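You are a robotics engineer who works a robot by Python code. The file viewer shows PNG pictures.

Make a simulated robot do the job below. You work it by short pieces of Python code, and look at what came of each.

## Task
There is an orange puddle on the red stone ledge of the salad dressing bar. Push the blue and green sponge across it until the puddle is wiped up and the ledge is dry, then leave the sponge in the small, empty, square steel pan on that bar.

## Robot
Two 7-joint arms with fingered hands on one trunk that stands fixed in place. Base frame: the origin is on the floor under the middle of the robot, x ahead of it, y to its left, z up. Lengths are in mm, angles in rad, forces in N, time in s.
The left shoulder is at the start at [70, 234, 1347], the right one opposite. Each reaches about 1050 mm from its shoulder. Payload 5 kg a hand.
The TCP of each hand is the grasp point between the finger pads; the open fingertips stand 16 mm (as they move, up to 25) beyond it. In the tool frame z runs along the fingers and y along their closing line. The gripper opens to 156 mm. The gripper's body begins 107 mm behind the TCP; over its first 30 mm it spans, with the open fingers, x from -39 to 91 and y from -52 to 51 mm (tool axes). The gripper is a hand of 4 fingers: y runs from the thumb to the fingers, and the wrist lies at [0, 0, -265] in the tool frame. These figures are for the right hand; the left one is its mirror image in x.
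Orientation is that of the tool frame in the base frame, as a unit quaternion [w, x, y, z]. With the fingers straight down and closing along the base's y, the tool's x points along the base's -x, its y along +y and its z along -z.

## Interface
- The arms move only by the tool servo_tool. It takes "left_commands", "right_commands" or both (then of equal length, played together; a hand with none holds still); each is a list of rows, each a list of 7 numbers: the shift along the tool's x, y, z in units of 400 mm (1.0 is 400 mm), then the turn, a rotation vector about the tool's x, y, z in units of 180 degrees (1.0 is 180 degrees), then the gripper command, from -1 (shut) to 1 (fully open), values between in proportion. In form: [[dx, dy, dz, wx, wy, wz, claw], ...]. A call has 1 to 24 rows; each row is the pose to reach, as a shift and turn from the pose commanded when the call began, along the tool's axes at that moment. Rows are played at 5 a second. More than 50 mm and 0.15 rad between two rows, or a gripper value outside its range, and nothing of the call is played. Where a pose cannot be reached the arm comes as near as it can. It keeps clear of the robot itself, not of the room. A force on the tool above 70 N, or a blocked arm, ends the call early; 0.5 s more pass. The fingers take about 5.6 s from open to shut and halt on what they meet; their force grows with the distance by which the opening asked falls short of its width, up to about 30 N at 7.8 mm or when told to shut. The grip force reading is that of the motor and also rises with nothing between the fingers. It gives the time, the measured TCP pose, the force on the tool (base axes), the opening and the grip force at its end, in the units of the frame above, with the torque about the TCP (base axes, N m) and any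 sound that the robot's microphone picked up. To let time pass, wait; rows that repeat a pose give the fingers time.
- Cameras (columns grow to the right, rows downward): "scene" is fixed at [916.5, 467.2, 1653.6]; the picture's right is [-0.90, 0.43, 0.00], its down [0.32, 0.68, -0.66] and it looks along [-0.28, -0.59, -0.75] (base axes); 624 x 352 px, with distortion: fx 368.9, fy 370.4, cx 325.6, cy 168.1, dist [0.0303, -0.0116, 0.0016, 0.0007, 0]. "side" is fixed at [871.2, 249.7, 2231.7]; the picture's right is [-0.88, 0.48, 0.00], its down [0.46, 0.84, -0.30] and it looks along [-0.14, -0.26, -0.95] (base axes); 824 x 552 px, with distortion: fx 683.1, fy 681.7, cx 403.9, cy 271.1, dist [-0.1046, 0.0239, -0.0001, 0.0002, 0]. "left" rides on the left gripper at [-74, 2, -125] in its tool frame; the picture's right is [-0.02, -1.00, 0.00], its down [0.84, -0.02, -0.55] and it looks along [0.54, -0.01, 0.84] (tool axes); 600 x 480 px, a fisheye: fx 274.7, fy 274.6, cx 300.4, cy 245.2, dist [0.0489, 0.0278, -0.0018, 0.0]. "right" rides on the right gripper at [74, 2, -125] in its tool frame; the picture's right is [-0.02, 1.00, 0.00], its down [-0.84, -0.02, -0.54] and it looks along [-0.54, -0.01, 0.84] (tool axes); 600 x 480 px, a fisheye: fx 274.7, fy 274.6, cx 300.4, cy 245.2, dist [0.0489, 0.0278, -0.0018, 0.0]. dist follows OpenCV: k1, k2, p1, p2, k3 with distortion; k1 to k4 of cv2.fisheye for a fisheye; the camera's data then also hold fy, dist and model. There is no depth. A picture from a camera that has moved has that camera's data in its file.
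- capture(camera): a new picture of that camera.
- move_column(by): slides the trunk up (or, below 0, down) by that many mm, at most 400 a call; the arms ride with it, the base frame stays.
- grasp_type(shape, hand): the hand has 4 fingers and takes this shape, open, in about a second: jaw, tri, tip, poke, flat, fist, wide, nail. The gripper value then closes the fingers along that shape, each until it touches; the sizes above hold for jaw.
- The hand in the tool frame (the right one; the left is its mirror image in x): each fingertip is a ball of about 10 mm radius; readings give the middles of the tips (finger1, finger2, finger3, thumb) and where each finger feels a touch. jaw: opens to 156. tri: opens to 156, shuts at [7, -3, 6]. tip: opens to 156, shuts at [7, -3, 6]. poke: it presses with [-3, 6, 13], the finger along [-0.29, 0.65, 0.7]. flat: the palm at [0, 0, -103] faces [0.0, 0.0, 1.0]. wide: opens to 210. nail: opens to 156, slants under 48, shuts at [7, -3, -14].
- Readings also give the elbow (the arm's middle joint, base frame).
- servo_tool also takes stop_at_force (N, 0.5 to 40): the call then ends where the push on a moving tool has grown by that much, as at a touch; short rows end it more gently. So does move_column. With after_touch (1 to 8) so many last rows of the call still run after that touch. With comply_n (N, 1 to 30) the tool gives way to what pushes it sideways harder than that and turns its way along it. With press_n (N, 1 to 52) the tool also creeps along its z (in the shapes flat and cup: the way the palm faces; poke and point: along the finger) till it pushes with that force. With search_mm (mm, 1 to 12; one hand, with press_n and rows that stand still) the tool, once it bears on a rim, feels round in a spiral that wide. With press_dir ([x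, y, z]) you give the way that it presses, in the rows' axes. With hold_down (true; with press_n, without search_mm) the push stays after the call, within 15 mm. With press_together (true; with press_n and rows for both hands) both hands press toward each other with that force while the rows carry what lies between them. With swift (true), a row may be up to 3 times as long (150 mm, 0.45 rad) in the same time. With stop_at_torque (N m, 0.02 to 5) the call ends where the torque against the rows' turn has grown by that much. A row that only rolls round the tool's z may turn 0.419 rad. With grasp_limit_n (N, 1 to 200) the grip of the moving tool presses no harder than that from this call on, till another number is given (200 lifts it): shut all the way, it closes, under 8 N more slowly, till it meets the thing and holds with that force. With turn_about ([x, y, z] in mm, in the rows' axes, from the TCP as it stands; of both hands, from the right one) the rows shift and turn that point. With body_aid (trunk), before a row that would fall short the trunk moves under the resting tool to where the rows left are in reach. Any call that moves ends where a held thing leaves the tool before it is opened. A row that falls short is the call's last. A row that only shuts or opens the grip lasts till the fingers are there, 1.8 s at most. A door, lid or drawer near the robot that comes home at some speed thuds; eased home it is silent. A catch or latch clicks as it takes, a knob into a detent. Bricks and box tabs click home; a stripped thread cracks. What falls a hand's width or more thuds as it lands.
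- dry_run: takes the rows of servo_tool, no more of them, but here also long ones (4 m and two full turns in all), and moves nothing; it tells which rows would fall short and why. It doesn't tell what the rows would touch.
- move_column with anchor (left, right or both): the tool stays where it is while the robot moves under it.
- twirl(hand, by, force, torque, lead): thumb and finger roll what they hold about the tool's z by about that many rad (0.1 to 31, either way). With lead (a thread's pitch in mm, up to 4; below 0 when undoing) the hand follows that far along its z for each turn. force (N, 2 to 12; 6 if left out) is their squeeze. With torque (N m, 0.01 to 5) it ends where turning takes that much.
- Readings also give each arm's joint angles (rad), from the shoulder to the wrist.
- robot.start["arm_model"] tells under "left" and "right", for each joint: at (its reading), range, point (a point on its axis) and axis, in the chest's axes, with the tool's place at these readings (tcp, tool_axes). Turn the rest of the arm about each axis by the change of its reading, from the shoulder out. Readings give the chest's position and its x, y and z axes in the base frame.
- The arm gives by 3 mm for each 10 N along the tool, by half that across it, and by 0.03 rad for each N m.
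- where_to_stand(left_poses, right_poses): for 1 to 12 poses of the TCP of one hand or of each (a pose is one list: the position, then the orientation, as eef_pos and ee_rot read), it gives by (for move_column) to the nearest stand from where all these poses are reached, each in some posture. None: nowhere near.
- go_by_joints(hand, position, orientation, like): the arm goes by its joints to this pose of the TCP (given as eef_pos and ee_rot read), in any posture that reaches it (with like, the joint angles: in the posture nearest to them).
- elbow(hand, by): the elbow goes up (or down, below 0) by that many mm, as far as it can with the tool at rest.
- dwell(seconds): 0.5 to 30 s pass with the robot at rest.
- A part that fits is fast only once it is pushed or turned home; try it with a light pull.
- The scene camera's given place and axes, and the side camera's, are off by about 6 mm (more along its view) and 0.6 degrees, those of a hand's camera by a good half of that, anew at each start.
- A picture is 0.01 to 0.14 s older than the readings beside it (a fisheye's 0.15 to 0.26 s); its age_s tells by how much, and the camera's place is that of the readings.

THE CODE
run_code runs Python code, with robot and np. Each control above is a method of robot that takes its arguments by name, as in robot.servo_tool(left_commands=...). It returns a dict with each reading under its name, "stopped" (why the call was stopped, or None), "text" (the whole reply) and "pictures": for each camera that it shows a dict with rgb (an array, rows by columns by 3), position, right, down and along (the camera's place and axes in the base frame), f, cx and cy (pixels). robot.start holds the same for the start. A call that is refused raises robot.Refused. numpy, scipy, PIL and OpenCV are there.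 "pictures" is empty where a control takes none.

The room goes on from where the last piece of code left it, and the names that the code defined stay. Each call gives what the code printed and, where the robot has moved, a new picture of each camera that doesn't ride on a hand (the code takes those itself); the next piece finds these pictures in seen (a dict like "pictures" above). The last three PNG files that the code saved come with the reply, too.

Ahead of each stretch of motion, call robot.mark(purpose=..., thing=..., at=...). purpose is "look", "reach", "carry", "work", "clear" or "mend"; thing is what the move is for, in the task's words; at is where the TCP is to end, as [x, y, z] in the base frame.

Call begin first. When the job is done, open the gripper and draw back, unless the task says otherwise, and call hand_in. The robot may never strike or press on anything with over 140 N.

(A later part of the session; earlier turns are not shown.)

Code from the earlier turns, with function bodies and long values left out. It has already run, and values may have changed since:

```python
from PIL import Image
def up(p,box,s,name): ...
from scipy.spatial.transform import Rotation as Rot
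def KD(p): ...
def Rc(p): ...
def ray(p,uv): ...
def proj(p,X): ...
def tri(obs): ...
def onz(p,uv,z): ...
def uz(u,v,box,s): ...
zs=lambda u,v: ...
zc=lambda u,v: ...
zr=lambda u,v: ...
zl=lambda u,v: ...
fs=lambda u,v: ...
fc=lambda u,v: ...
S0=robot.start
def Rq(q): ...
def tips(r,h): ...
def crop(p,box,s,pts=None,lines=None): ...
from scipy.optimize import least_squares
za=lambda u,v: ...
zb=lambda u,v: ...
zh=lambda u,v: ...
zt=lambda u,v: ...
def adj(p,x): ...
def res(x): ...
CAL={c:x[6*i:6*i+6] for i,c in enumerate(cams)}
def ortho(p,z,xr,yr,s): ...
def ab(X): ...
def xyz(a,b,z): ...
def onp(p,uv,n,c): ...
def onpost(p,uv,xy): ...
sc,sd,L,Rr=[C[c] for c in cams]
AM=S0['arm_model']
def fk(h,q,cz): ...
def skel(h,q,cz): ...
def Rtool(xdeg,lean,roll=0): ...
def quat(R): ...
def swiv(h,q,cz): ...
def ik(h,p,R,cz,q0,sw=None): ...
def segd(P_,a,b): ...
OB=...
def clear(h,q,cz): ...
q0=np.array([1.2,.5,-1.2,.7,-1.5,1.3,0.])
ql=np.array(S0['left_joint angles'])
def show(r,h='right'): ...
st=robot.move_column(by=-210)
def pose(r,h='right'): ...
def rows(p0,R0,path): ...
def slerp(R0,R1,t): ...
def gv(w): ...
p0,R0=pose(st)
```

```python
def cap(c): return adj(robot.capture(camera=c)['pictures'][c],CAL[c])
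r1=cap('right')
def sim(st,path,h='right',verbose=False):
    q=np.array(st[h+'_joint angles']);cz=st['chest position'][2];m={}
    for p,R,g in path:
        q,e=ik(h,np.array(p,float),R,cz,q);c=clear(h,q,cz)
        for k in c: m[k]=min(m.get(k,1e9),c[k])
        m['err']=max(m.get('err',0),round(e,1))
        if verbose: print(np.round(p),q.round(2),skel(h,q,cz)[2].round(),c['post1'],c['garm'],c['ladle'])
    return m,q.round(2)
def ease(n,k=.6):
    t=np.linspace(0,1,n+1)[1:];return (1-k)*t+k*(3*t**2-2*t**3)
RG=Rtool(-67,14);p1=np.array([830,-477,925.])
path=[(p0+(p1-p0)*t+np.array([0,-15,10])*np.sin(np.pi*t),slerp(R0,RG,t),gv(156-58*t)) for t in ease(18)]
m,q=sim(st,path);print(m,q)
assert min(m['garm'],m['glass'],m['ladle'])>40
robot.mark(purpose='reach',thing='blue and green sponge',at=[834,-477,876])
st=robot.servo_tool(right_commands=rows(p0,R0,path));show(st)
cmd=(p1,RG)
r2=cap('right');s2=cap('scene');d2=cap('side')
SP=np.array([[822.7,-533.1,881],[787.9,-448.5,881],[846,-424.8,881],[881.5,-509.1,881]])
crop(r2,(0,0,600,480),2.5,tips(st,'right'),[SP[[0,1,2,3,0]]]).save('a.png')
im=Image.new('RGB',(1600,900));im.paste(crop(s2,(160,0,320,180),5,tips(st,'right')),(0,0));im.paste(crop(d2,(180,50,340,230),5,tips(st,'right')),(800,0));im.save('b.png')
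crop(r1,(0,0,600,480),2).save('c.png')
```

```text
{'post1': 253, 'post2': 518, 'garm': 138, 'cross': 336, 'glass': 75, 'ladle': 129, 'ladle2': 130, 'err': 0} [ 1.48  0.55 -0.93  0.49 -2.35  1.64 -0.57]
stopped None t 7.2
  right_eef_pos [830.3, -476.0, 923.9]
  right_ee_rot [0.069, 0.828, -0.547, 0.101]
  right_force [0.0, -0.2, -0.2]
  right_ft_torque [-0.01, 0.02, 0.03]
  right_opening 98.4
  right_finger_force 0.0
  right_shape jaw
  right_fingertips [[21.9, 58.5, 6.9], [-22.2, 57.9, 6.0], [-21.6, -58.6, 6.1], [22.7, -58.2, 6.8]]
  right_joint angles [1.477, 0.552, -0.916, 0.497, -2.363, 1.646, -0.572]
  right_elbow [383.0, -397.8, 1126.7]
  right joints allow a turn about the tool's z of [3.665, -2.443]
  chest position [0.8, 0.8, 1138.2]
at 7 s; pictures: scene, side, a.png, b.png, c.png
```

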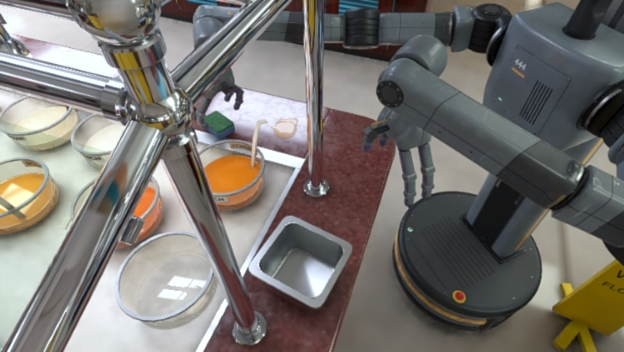

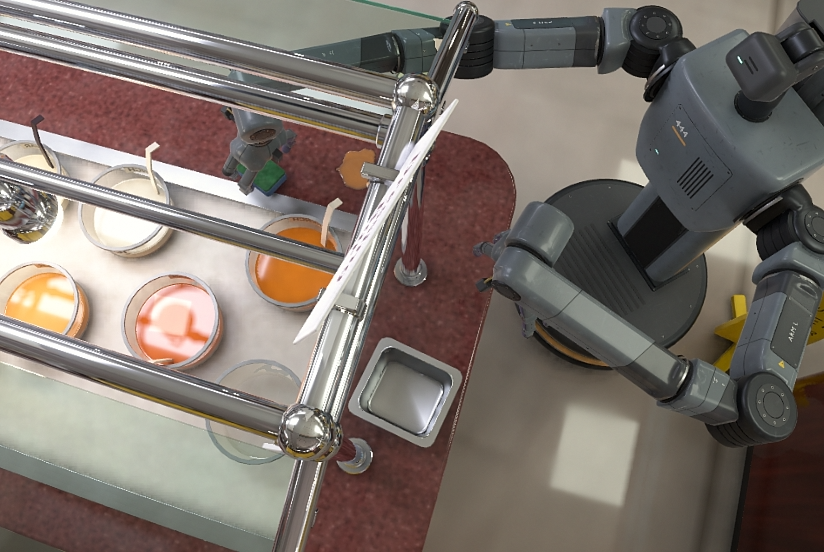

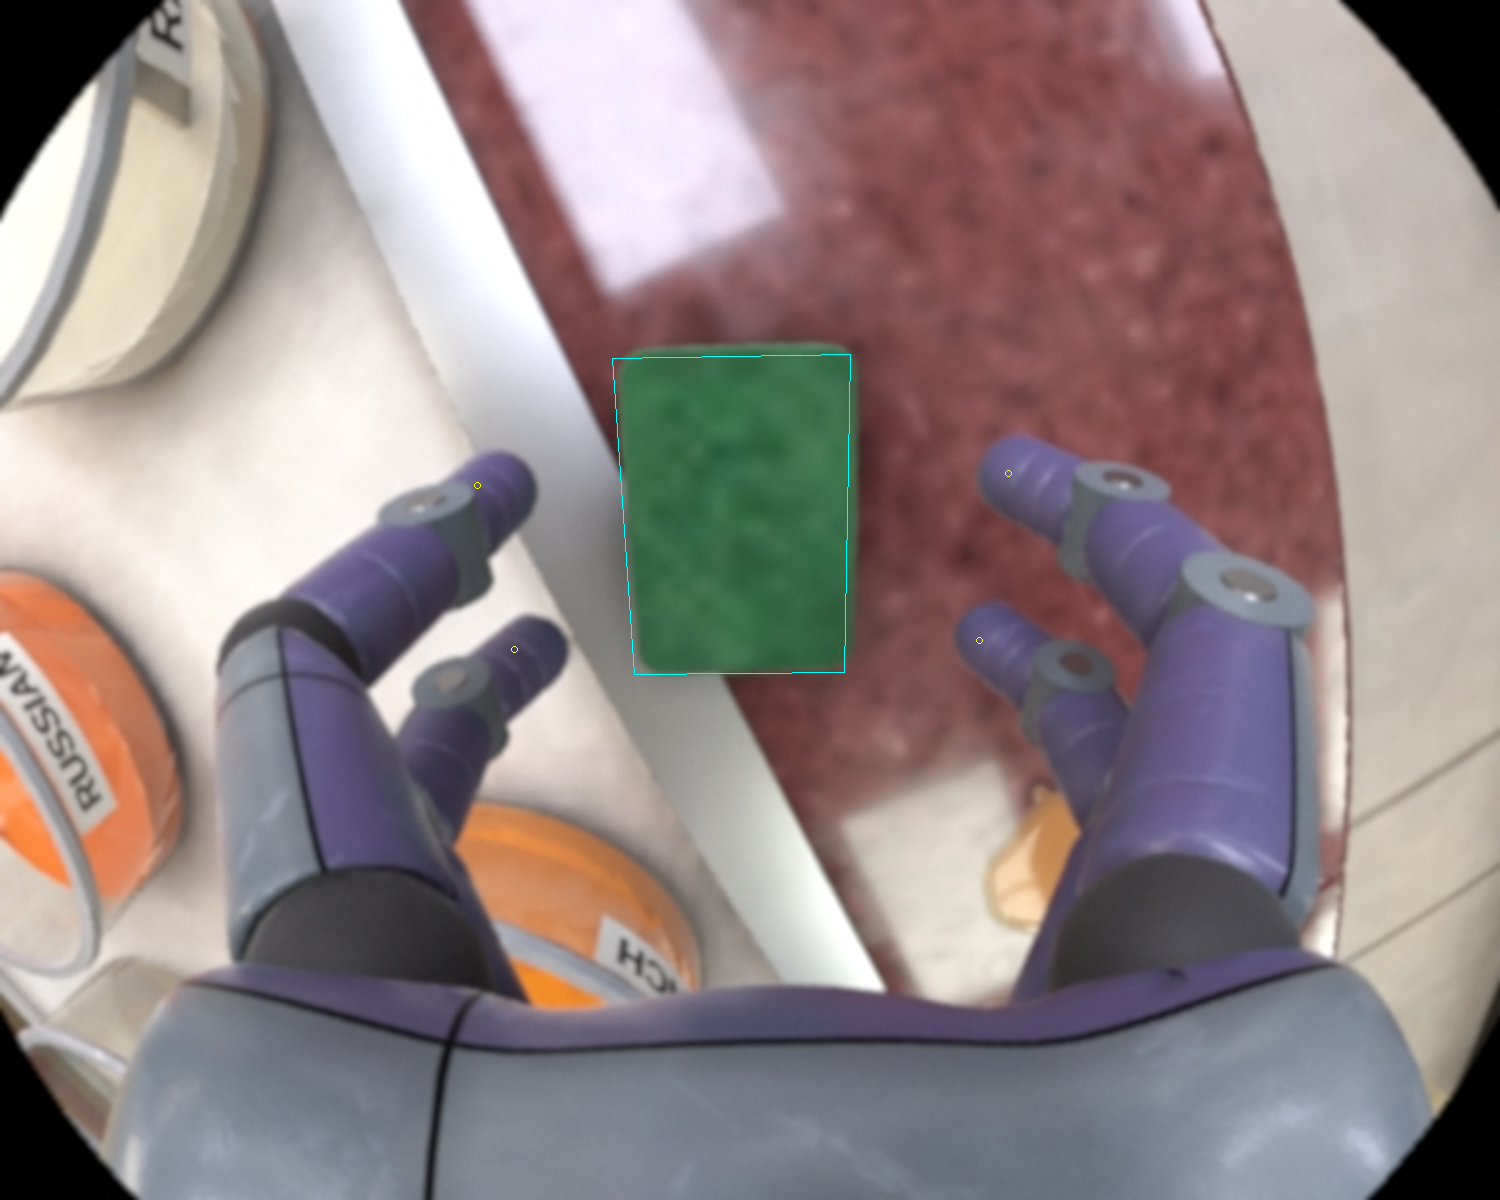

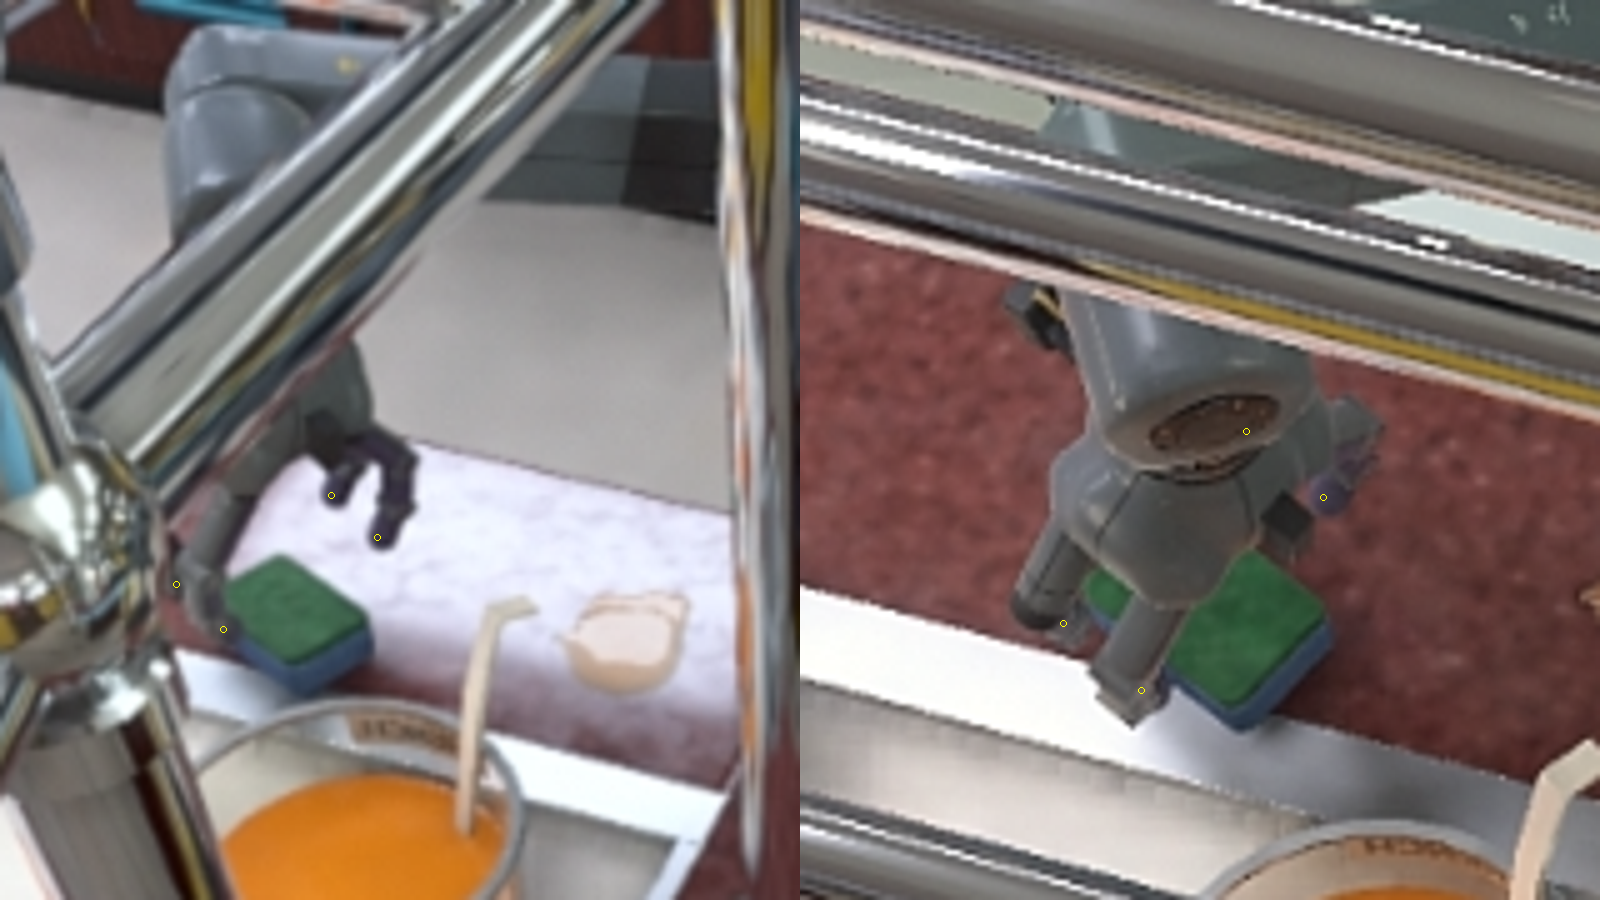

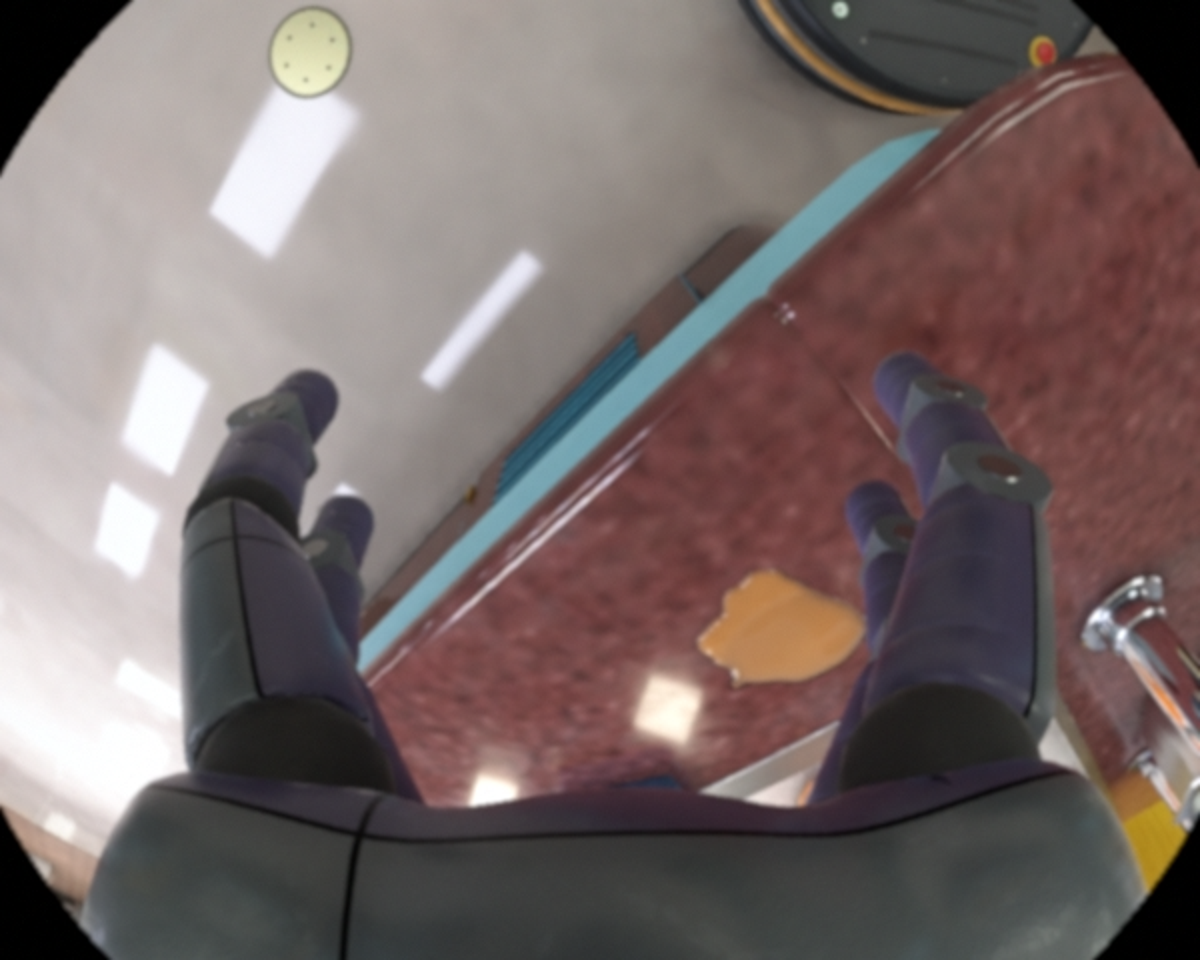

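```python
pg=np.array([834,-478,877.])
path=[(cmd[0]+(pg-cmd[0])*t,RG,gv(98-12*t)) for t in ease(5)]
print(sim(st,path))
st=robot.servo_tool(right_commands=rows(*cmd,path),stop_at_force=6);show(st)
if st['stopped'] is None:
    cmd=(pg,RG)
    st=robot.servo_tool(right_commands=[[0,0,0,0,0,0,-1]],grasp_limit_n=14);show(st)
r3=cap('right');s2=cap('scene');d2=cap('side')
crop(r3,(0,0,600,480),2.5,tips(st,'right'),[SP[[0,1,2,3,0]]]).save('a.png')
im=Image.new('RGB',(1600,900));im.paste(crop(s2,(180,70,260,160),10,tips(st,'right')),(0,0));im.paste(crop(d2,(180,50,340,230),5,tips(st,'right')),(800,0));im.save('b.png')
im=Image.new('RGB',(1600,800));im.paste(ortho(Rr,851,(540,740),(-490,-290),4),(0,0));im.paste(ortho(r1,851,(540,740),(-490,-290),4),(800,0));im.save('c.png')
```

```text
({'post1': 259, 'post2': 518, 'garm': 157, 'cross': 349, 'glass': 125, 'ladle': 122, 'ladle2': 122, 'err': 0}, array([ 1.42,  0.53, -0.91,  0.46, -2.36,  1.57, -0.57]))
stopped None t 9.6
  right_eef_pos [834.5, -478.2, 876.7]
  right_ee_rot [0.068, 0.828, -0.547, 0.101]
  right_force [-0.3, -0.2, 1.0]
  right_ft_torque [0.01, 0.0, 0.03]
  right_opening 86.3
  right_finger_force 0.1
  right_shape jaw
  right_fingertips [[22.0, 53.3, 5.4], [-22.8, 53.4, 5.8], [-22.1, -53.6, 6.8], [22.2, -51.4, 6.9]]
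  right_joint angles [1.424, 0.536, -0.922, 0.459, -2.354, 1.567, -0.569]
  right_elbow [386.0, -389.5, 1112.8]
  right joints allow a turn about the tool's z of [3.665, -2.443]
  chest position [0.9, 0.8, 1138.2]
stopped None t 12.5
  right_eef_pos [834.3, -478.4, 876.8]
  right_ee_rot [0.069, 0.827, -0.549, 0.103]
  right_force [-0.1, -0.7, -0.2]
  right_mean force [0.04, 0.0, 0.31]
  right_ft_torque [-0.01, -0.01, 0.0]
  right_opening 33.4
  right_finger_force 13.9
  right_shape jaw
  right_fingertips [[21.3, 21.5, 3.8], [-21.8, 22.6, 4.2], [-21.7, -22.2, 4.3], [23.0, -21.0, 5.3]]
  right_joint angles [1.424, 0.536, -0.923, 0.461, -2.354, 1.567, -0.567]
  right_elbow [386.0, -389.5, 1112.8]
  right joints allow a turn about the tool's z of [3.665, -2.443]
  chest position [0.7, 0.6, 1138.2]
at 13 s; pictures: scene, side, a.png, b.png, c.png
```

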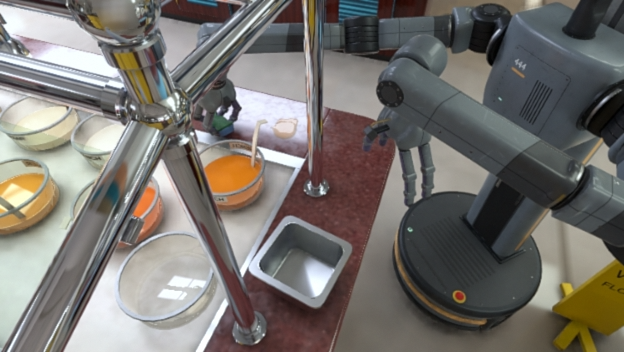

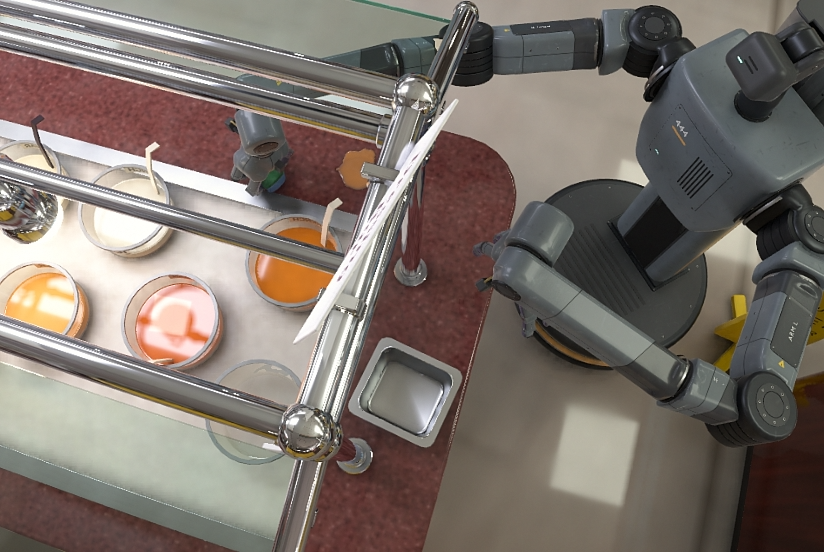

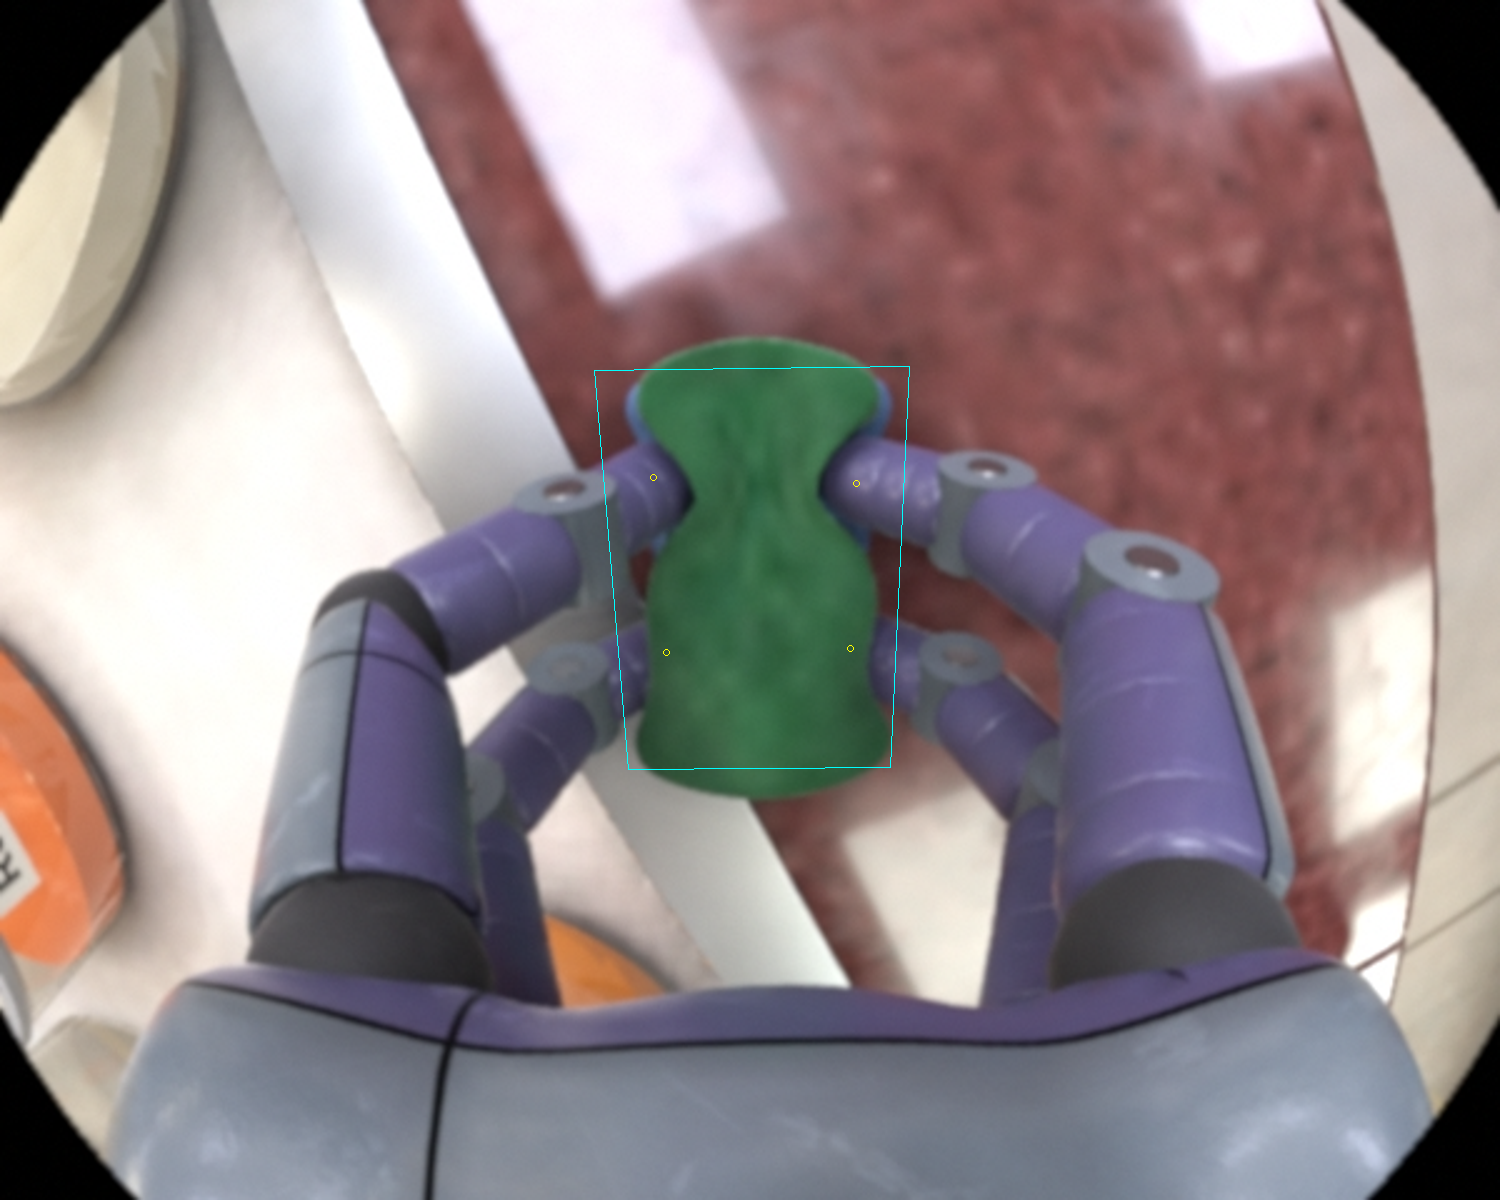

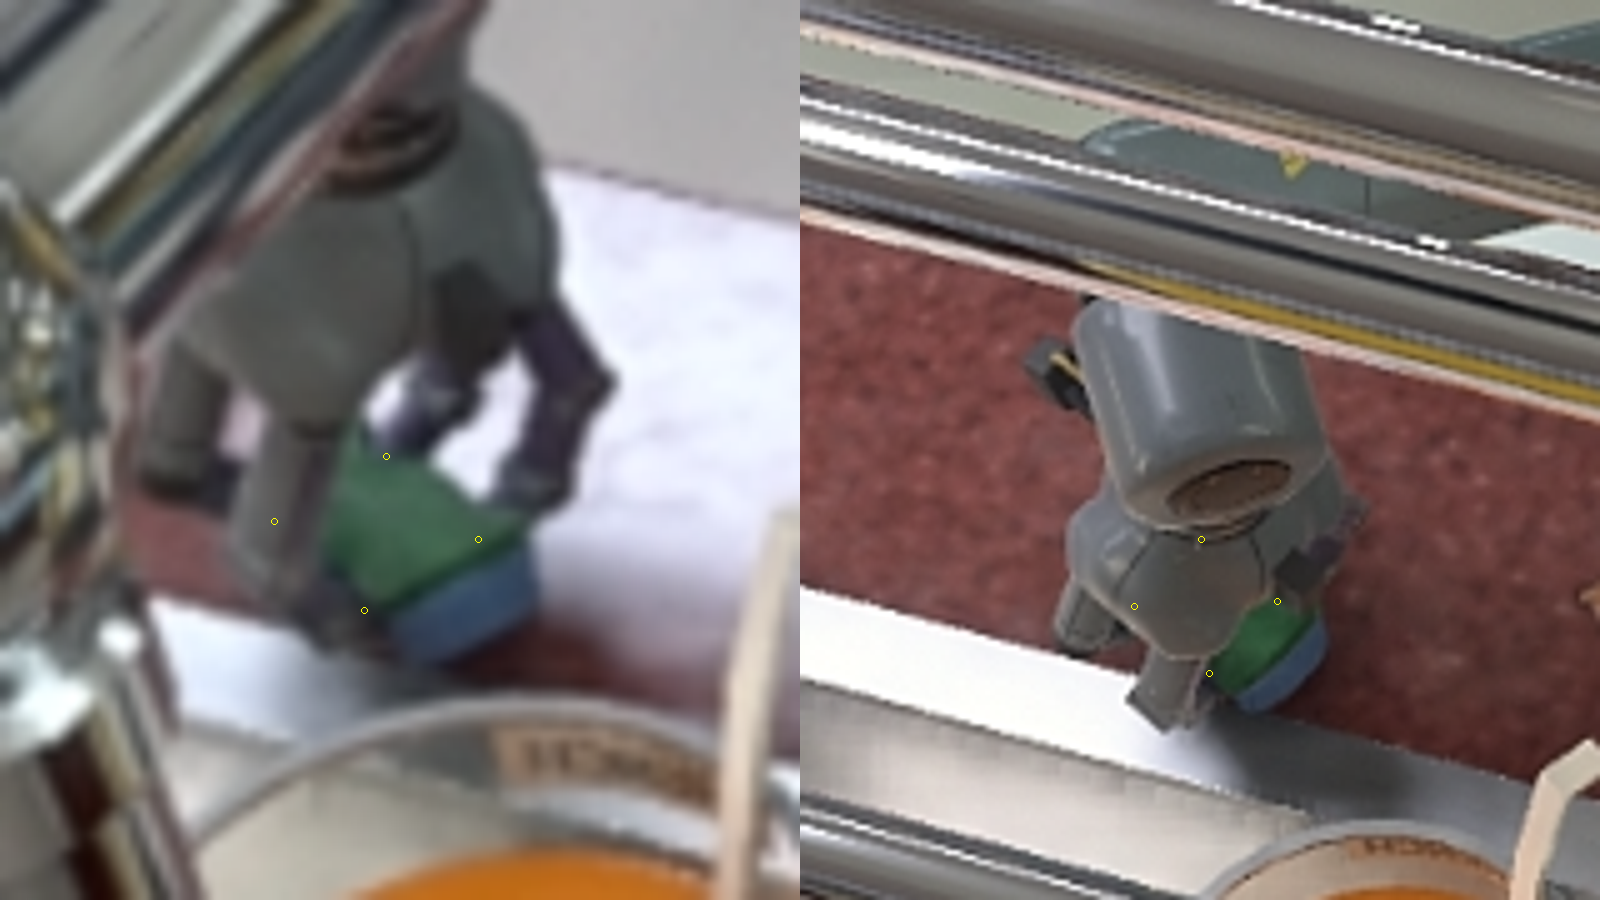

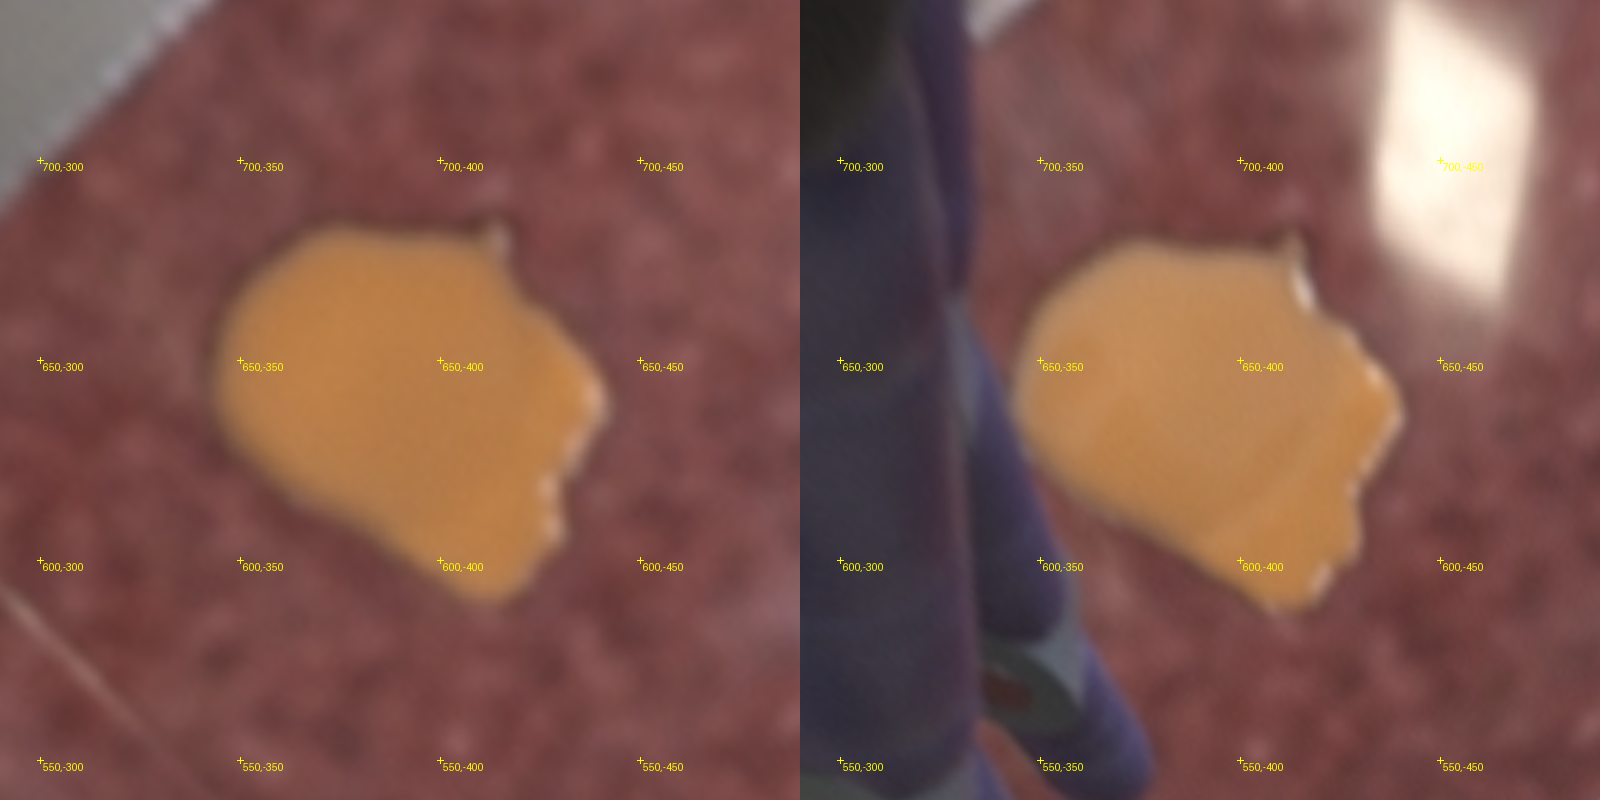

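```python
RW=Rtool(-135,14);pw=xyz(822,188,878)
path=[(cmd[0]+(pw-cmd[0])*t+np.array([0,0,16])*np.sin(np.pi*u)**.7,slerp(RG,RW,t),-1) for t,u in zip(ease(12,1),np.linspace(0,.99999999,13)[1:])]
m,q=sim(st,path+[(xyz(a,188,874),RW,-1) for a in range(820,650,-20)]);print(m,q)
robot.mark(purpose='carry',thing='blue and green sponge',at=pw.tolist())
st=robot.servo_tool(right_commands=rows(*cmd,path),grasp_limit_n=8);show(st);cmd=(pw,RW)
def look(boxc=(220,70,340,180),boxd=(270,90,410,230)):
    global rr,ss,dd
    rr=cap('right');ss=cap('scene');dd=cap('side')
    crop(rr,(0,0,600,480),2.5).save('a.png')
    im=Image.new('RGB',(1600,800));im.paste(crop(ss,boxc,800/(boxc[2]-boxc[0])),(0,0));im.paste(crop(dd,boxd,800/(boxd[2]-boxd[0])),(800,0));im.save('b.png')
look()
```

```text
{'post1': 92, 'post2': 459, 'garm': 171, 'cross': 274, 'glass': 146, 'ladle': 32, 'ladle2': 52, 'err': 0} [ 1.14  0.94 -0.98  1.49 -1.93  2.01  1.21]
stopped None t 15.4
  right_eef_pos [712.7, -447.2, 879.3]
  right_ee_rot [-0.113, -0.381, 0.916, -0.051]
  right_force [0.2, -0.9, 1.4]
  right_ft_torque [-0.06, 0.04, -0.04]
  right_opening 26.3
  right_finger_force 8.1
  right_shape jaw
  right_fingertips [[22.6, 23.2, 5.5], [-22.8, 24.6, 7.0], [-22.4, -22.4, 6.0], [22.1, -19.4, 6.2]]
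  right_joint angles [1.26, 0.737, -0.878, 0.901, -2.244, 1.958, 0.757]
  right_elbow [342.4, -452.1, 1071.2]
  right joints allow a turn about the tool's z of [2.269, -3.84]
  chest position [0.8, 0.7, 1138.1]
at 15 s; pictures: scene, side, a.png, b.png
```

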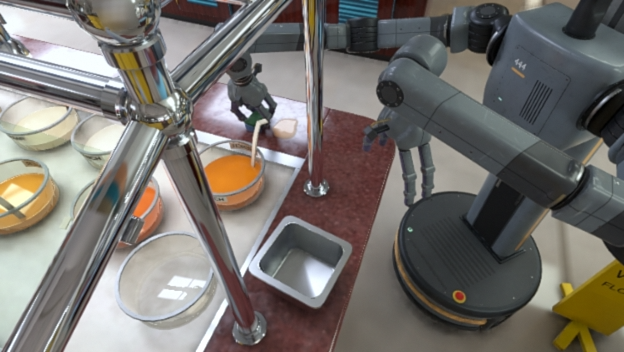

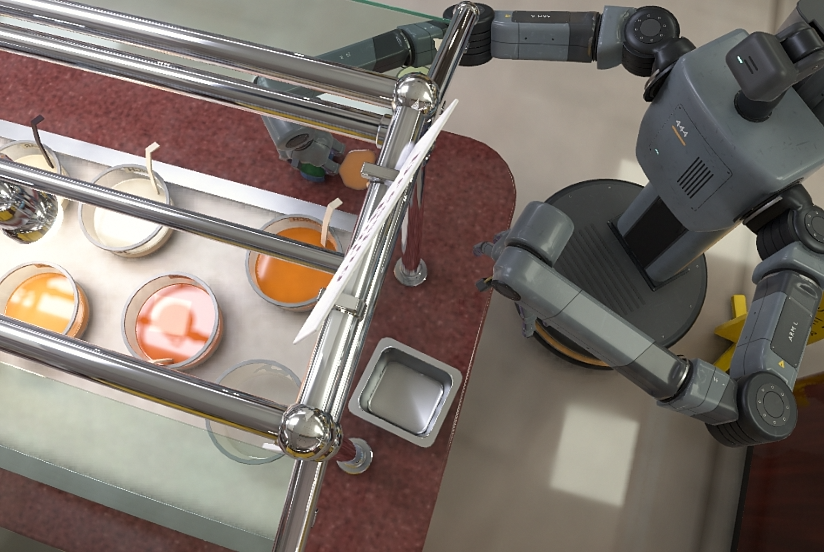

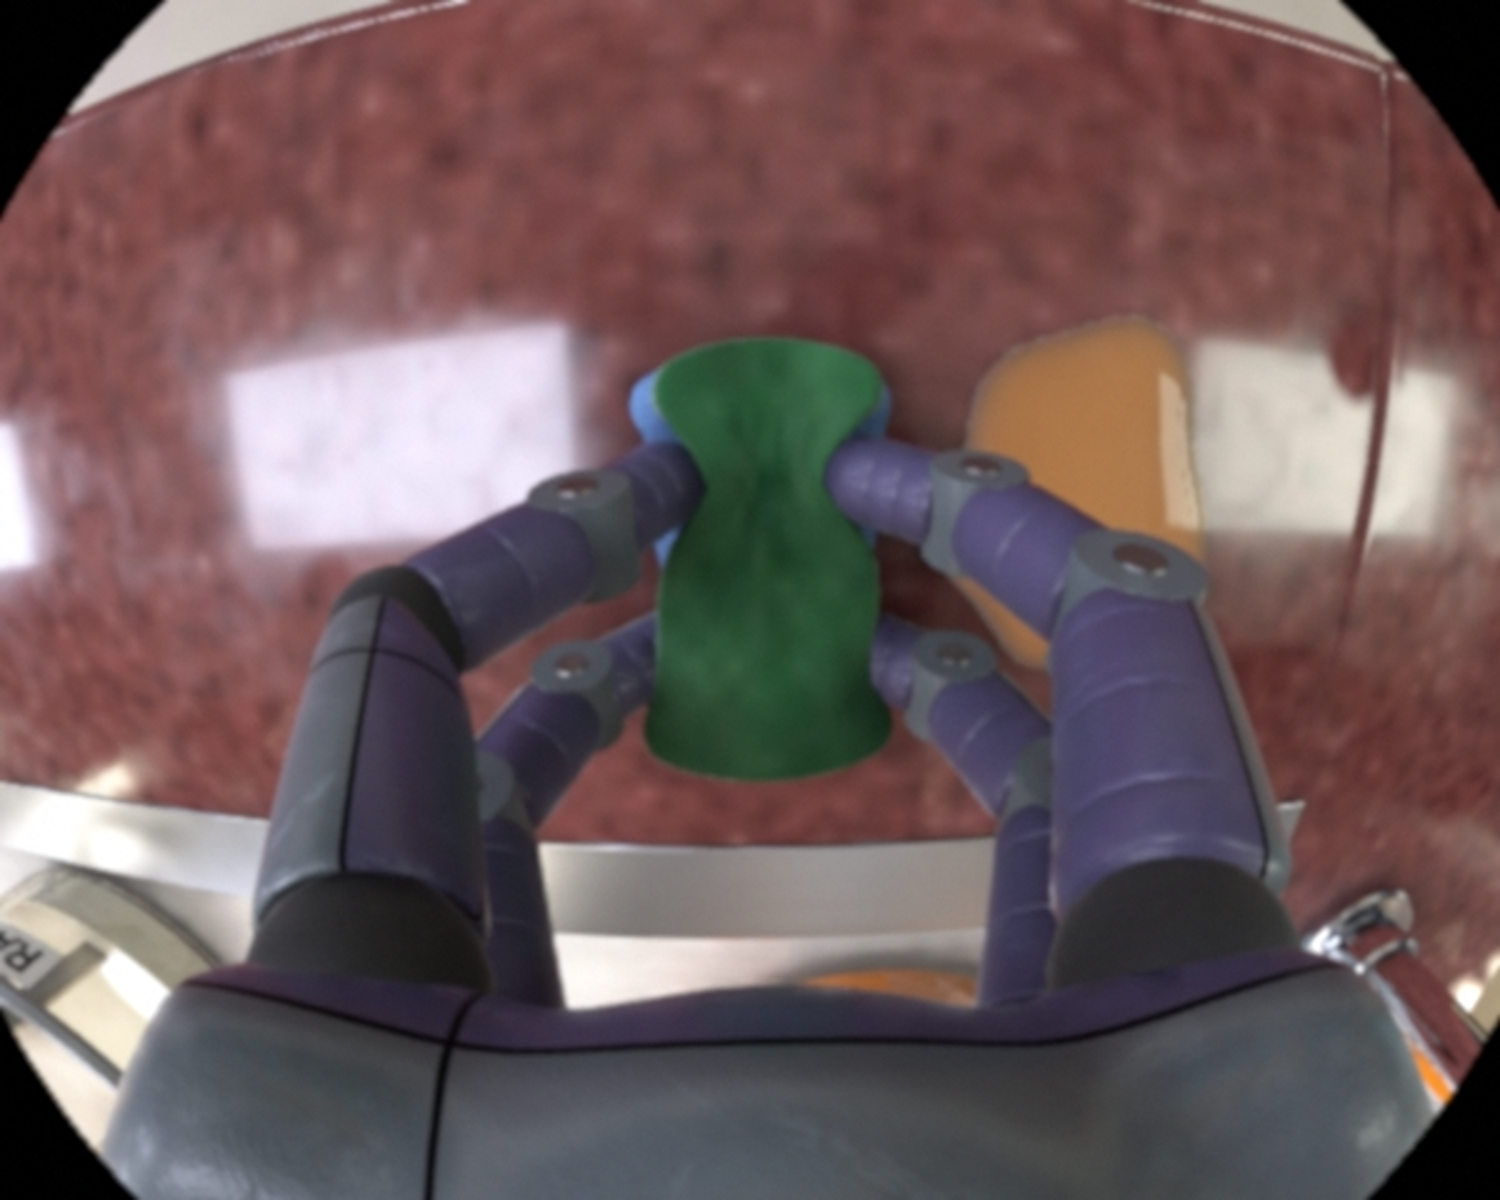

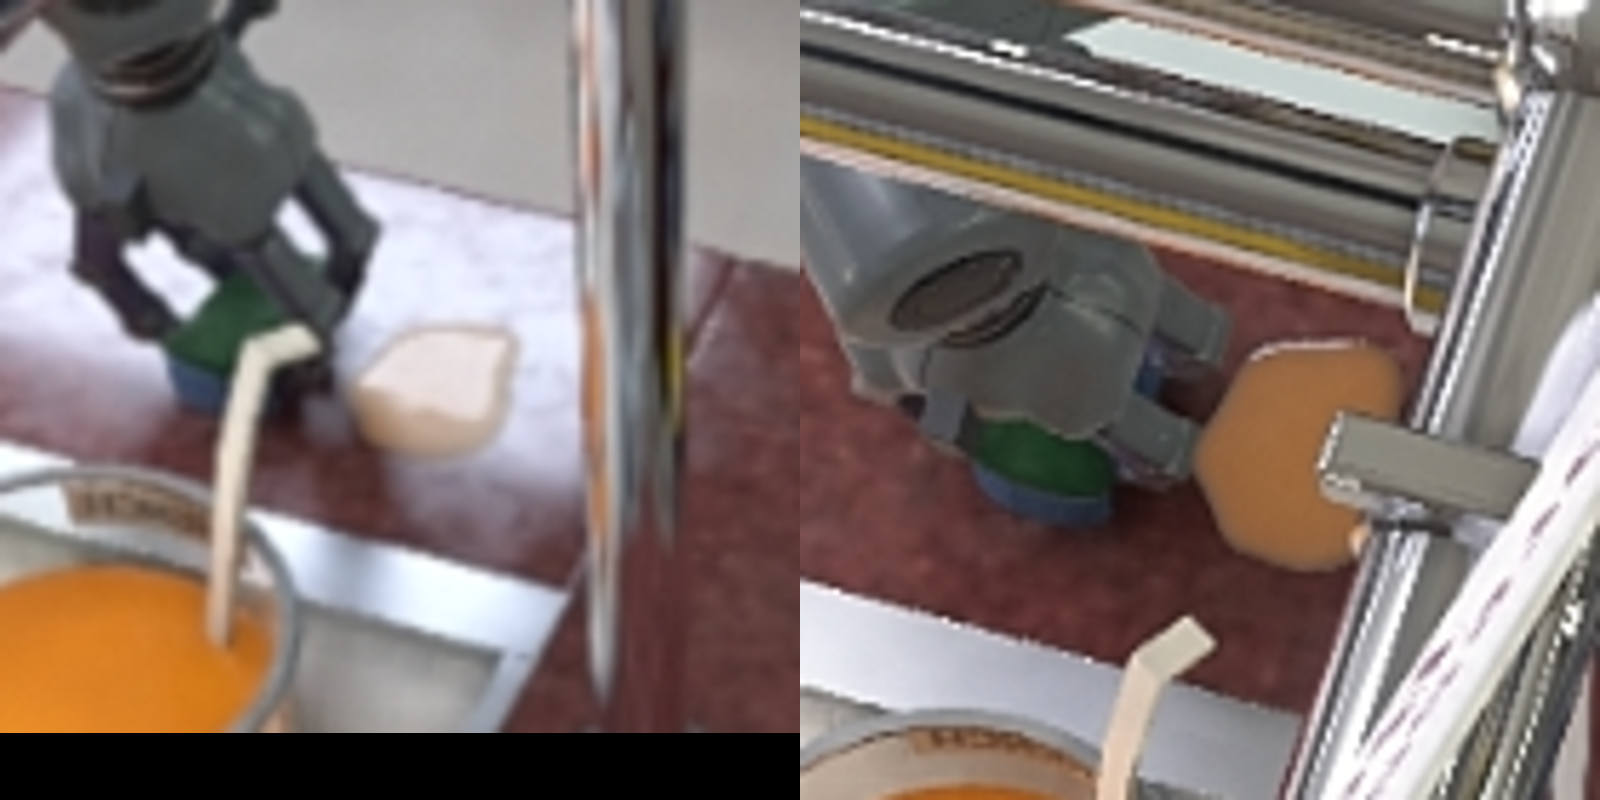

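```python
path=[(xyz(822-160*t,188-5*min(1,(i+1)/5),878-2.5*min(1,(i+1)/2)),RW,-1) for i,t in enumerate(ease(24,.4))]
d=robot.dry_run(right_commands=rows(*cmd,path));print(d['text']);print(sim(st,path))
assert 'every row is in reach' in d['text']
robot.mark(purpose='work',thing='orange puddle',at=path[-1][0].tolist())
st=robot.servo_tool(right_commands=rows(*cmd,path),press_n=4,press_dir=(RW.T@[0,0,-1.]).tolist());show(st);print(st['text'][:400]);print(ab(pose(st)[0]))
look()
```

```text
every row is in reach
right fingertips at the last pose, as now bent (base frame): [[565.0, -338.0, 874.0], [594.0, -307.0, 863.0], [627.0, -340.0, 863.0], [595.0, -368.0, 874.0]]
({'post1': 97, 'post2': 464, 'garm': 187, 'cross': 275, 'glass': 157, 'ladle': 36, 'ladle2': 57, 'err': 0}, array([ 1.13,  0.95, -0.97,  1.5 , -1.93,  2.01,  1.2 ]))
stopped None t 20.5
  right_eef_pos [596.8, -340.2, 874.5]
  right_ee_rot [-0.113, -0.383, 0.916, -0.051]
  right_force [1.2, -0.4, 3.7]
  right_ft_torque [-0.02, -0.01, 0.04]
  right_opening 26.7
  right_finger_force 7.9
  right_shape jaw
  right_fingertips [[22.6, 23.2, 5.5], [-22.3, 23.1, 6.5], [-22.4, -22.4, 6.0], [22.5, -21.7, 6.6]]
  right_touch [None, None, [-27.9, -22.4, 17.2], None]
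  right_joint angles [1.089, 0.939, -0.913, 1.508, -1.972, 2.032, 1.189]
  right_elbow [282.9, -501.4, 1048.4]
  right joints allow a turn about the tool's z of [1.745, -4.189]
  chest position [0.6, 0.7, 1138.1]
t: 20.5
left_eef_pos: [533.8, 42.2, 1041.5]
left_ee_rot: [0.001, 0.0, 1.0, 0.001]
left_force: [-0.4, 0.9, -0.5]
left_ft_torque: [0.0, 0.03, -0.03]
left_opening: 155.9
left_finger_force: 0.1
left_shape: jaw
left_fingertips: [[-22.3, 88.0, 6.1], [22.3, 88.3, 5.7], [21.4, -88.1, 5.7], [-21.7, -88.0, 6.3]]
left_joint angles: [1.791, 0.639, -1.457, 1.667, -1.368, 1.794, -0.51]
left_elbow: [365.2, 414.9
[662.6 181.4 874.5]
at 21 s; pictures: scene, side, a.png, b.png
```

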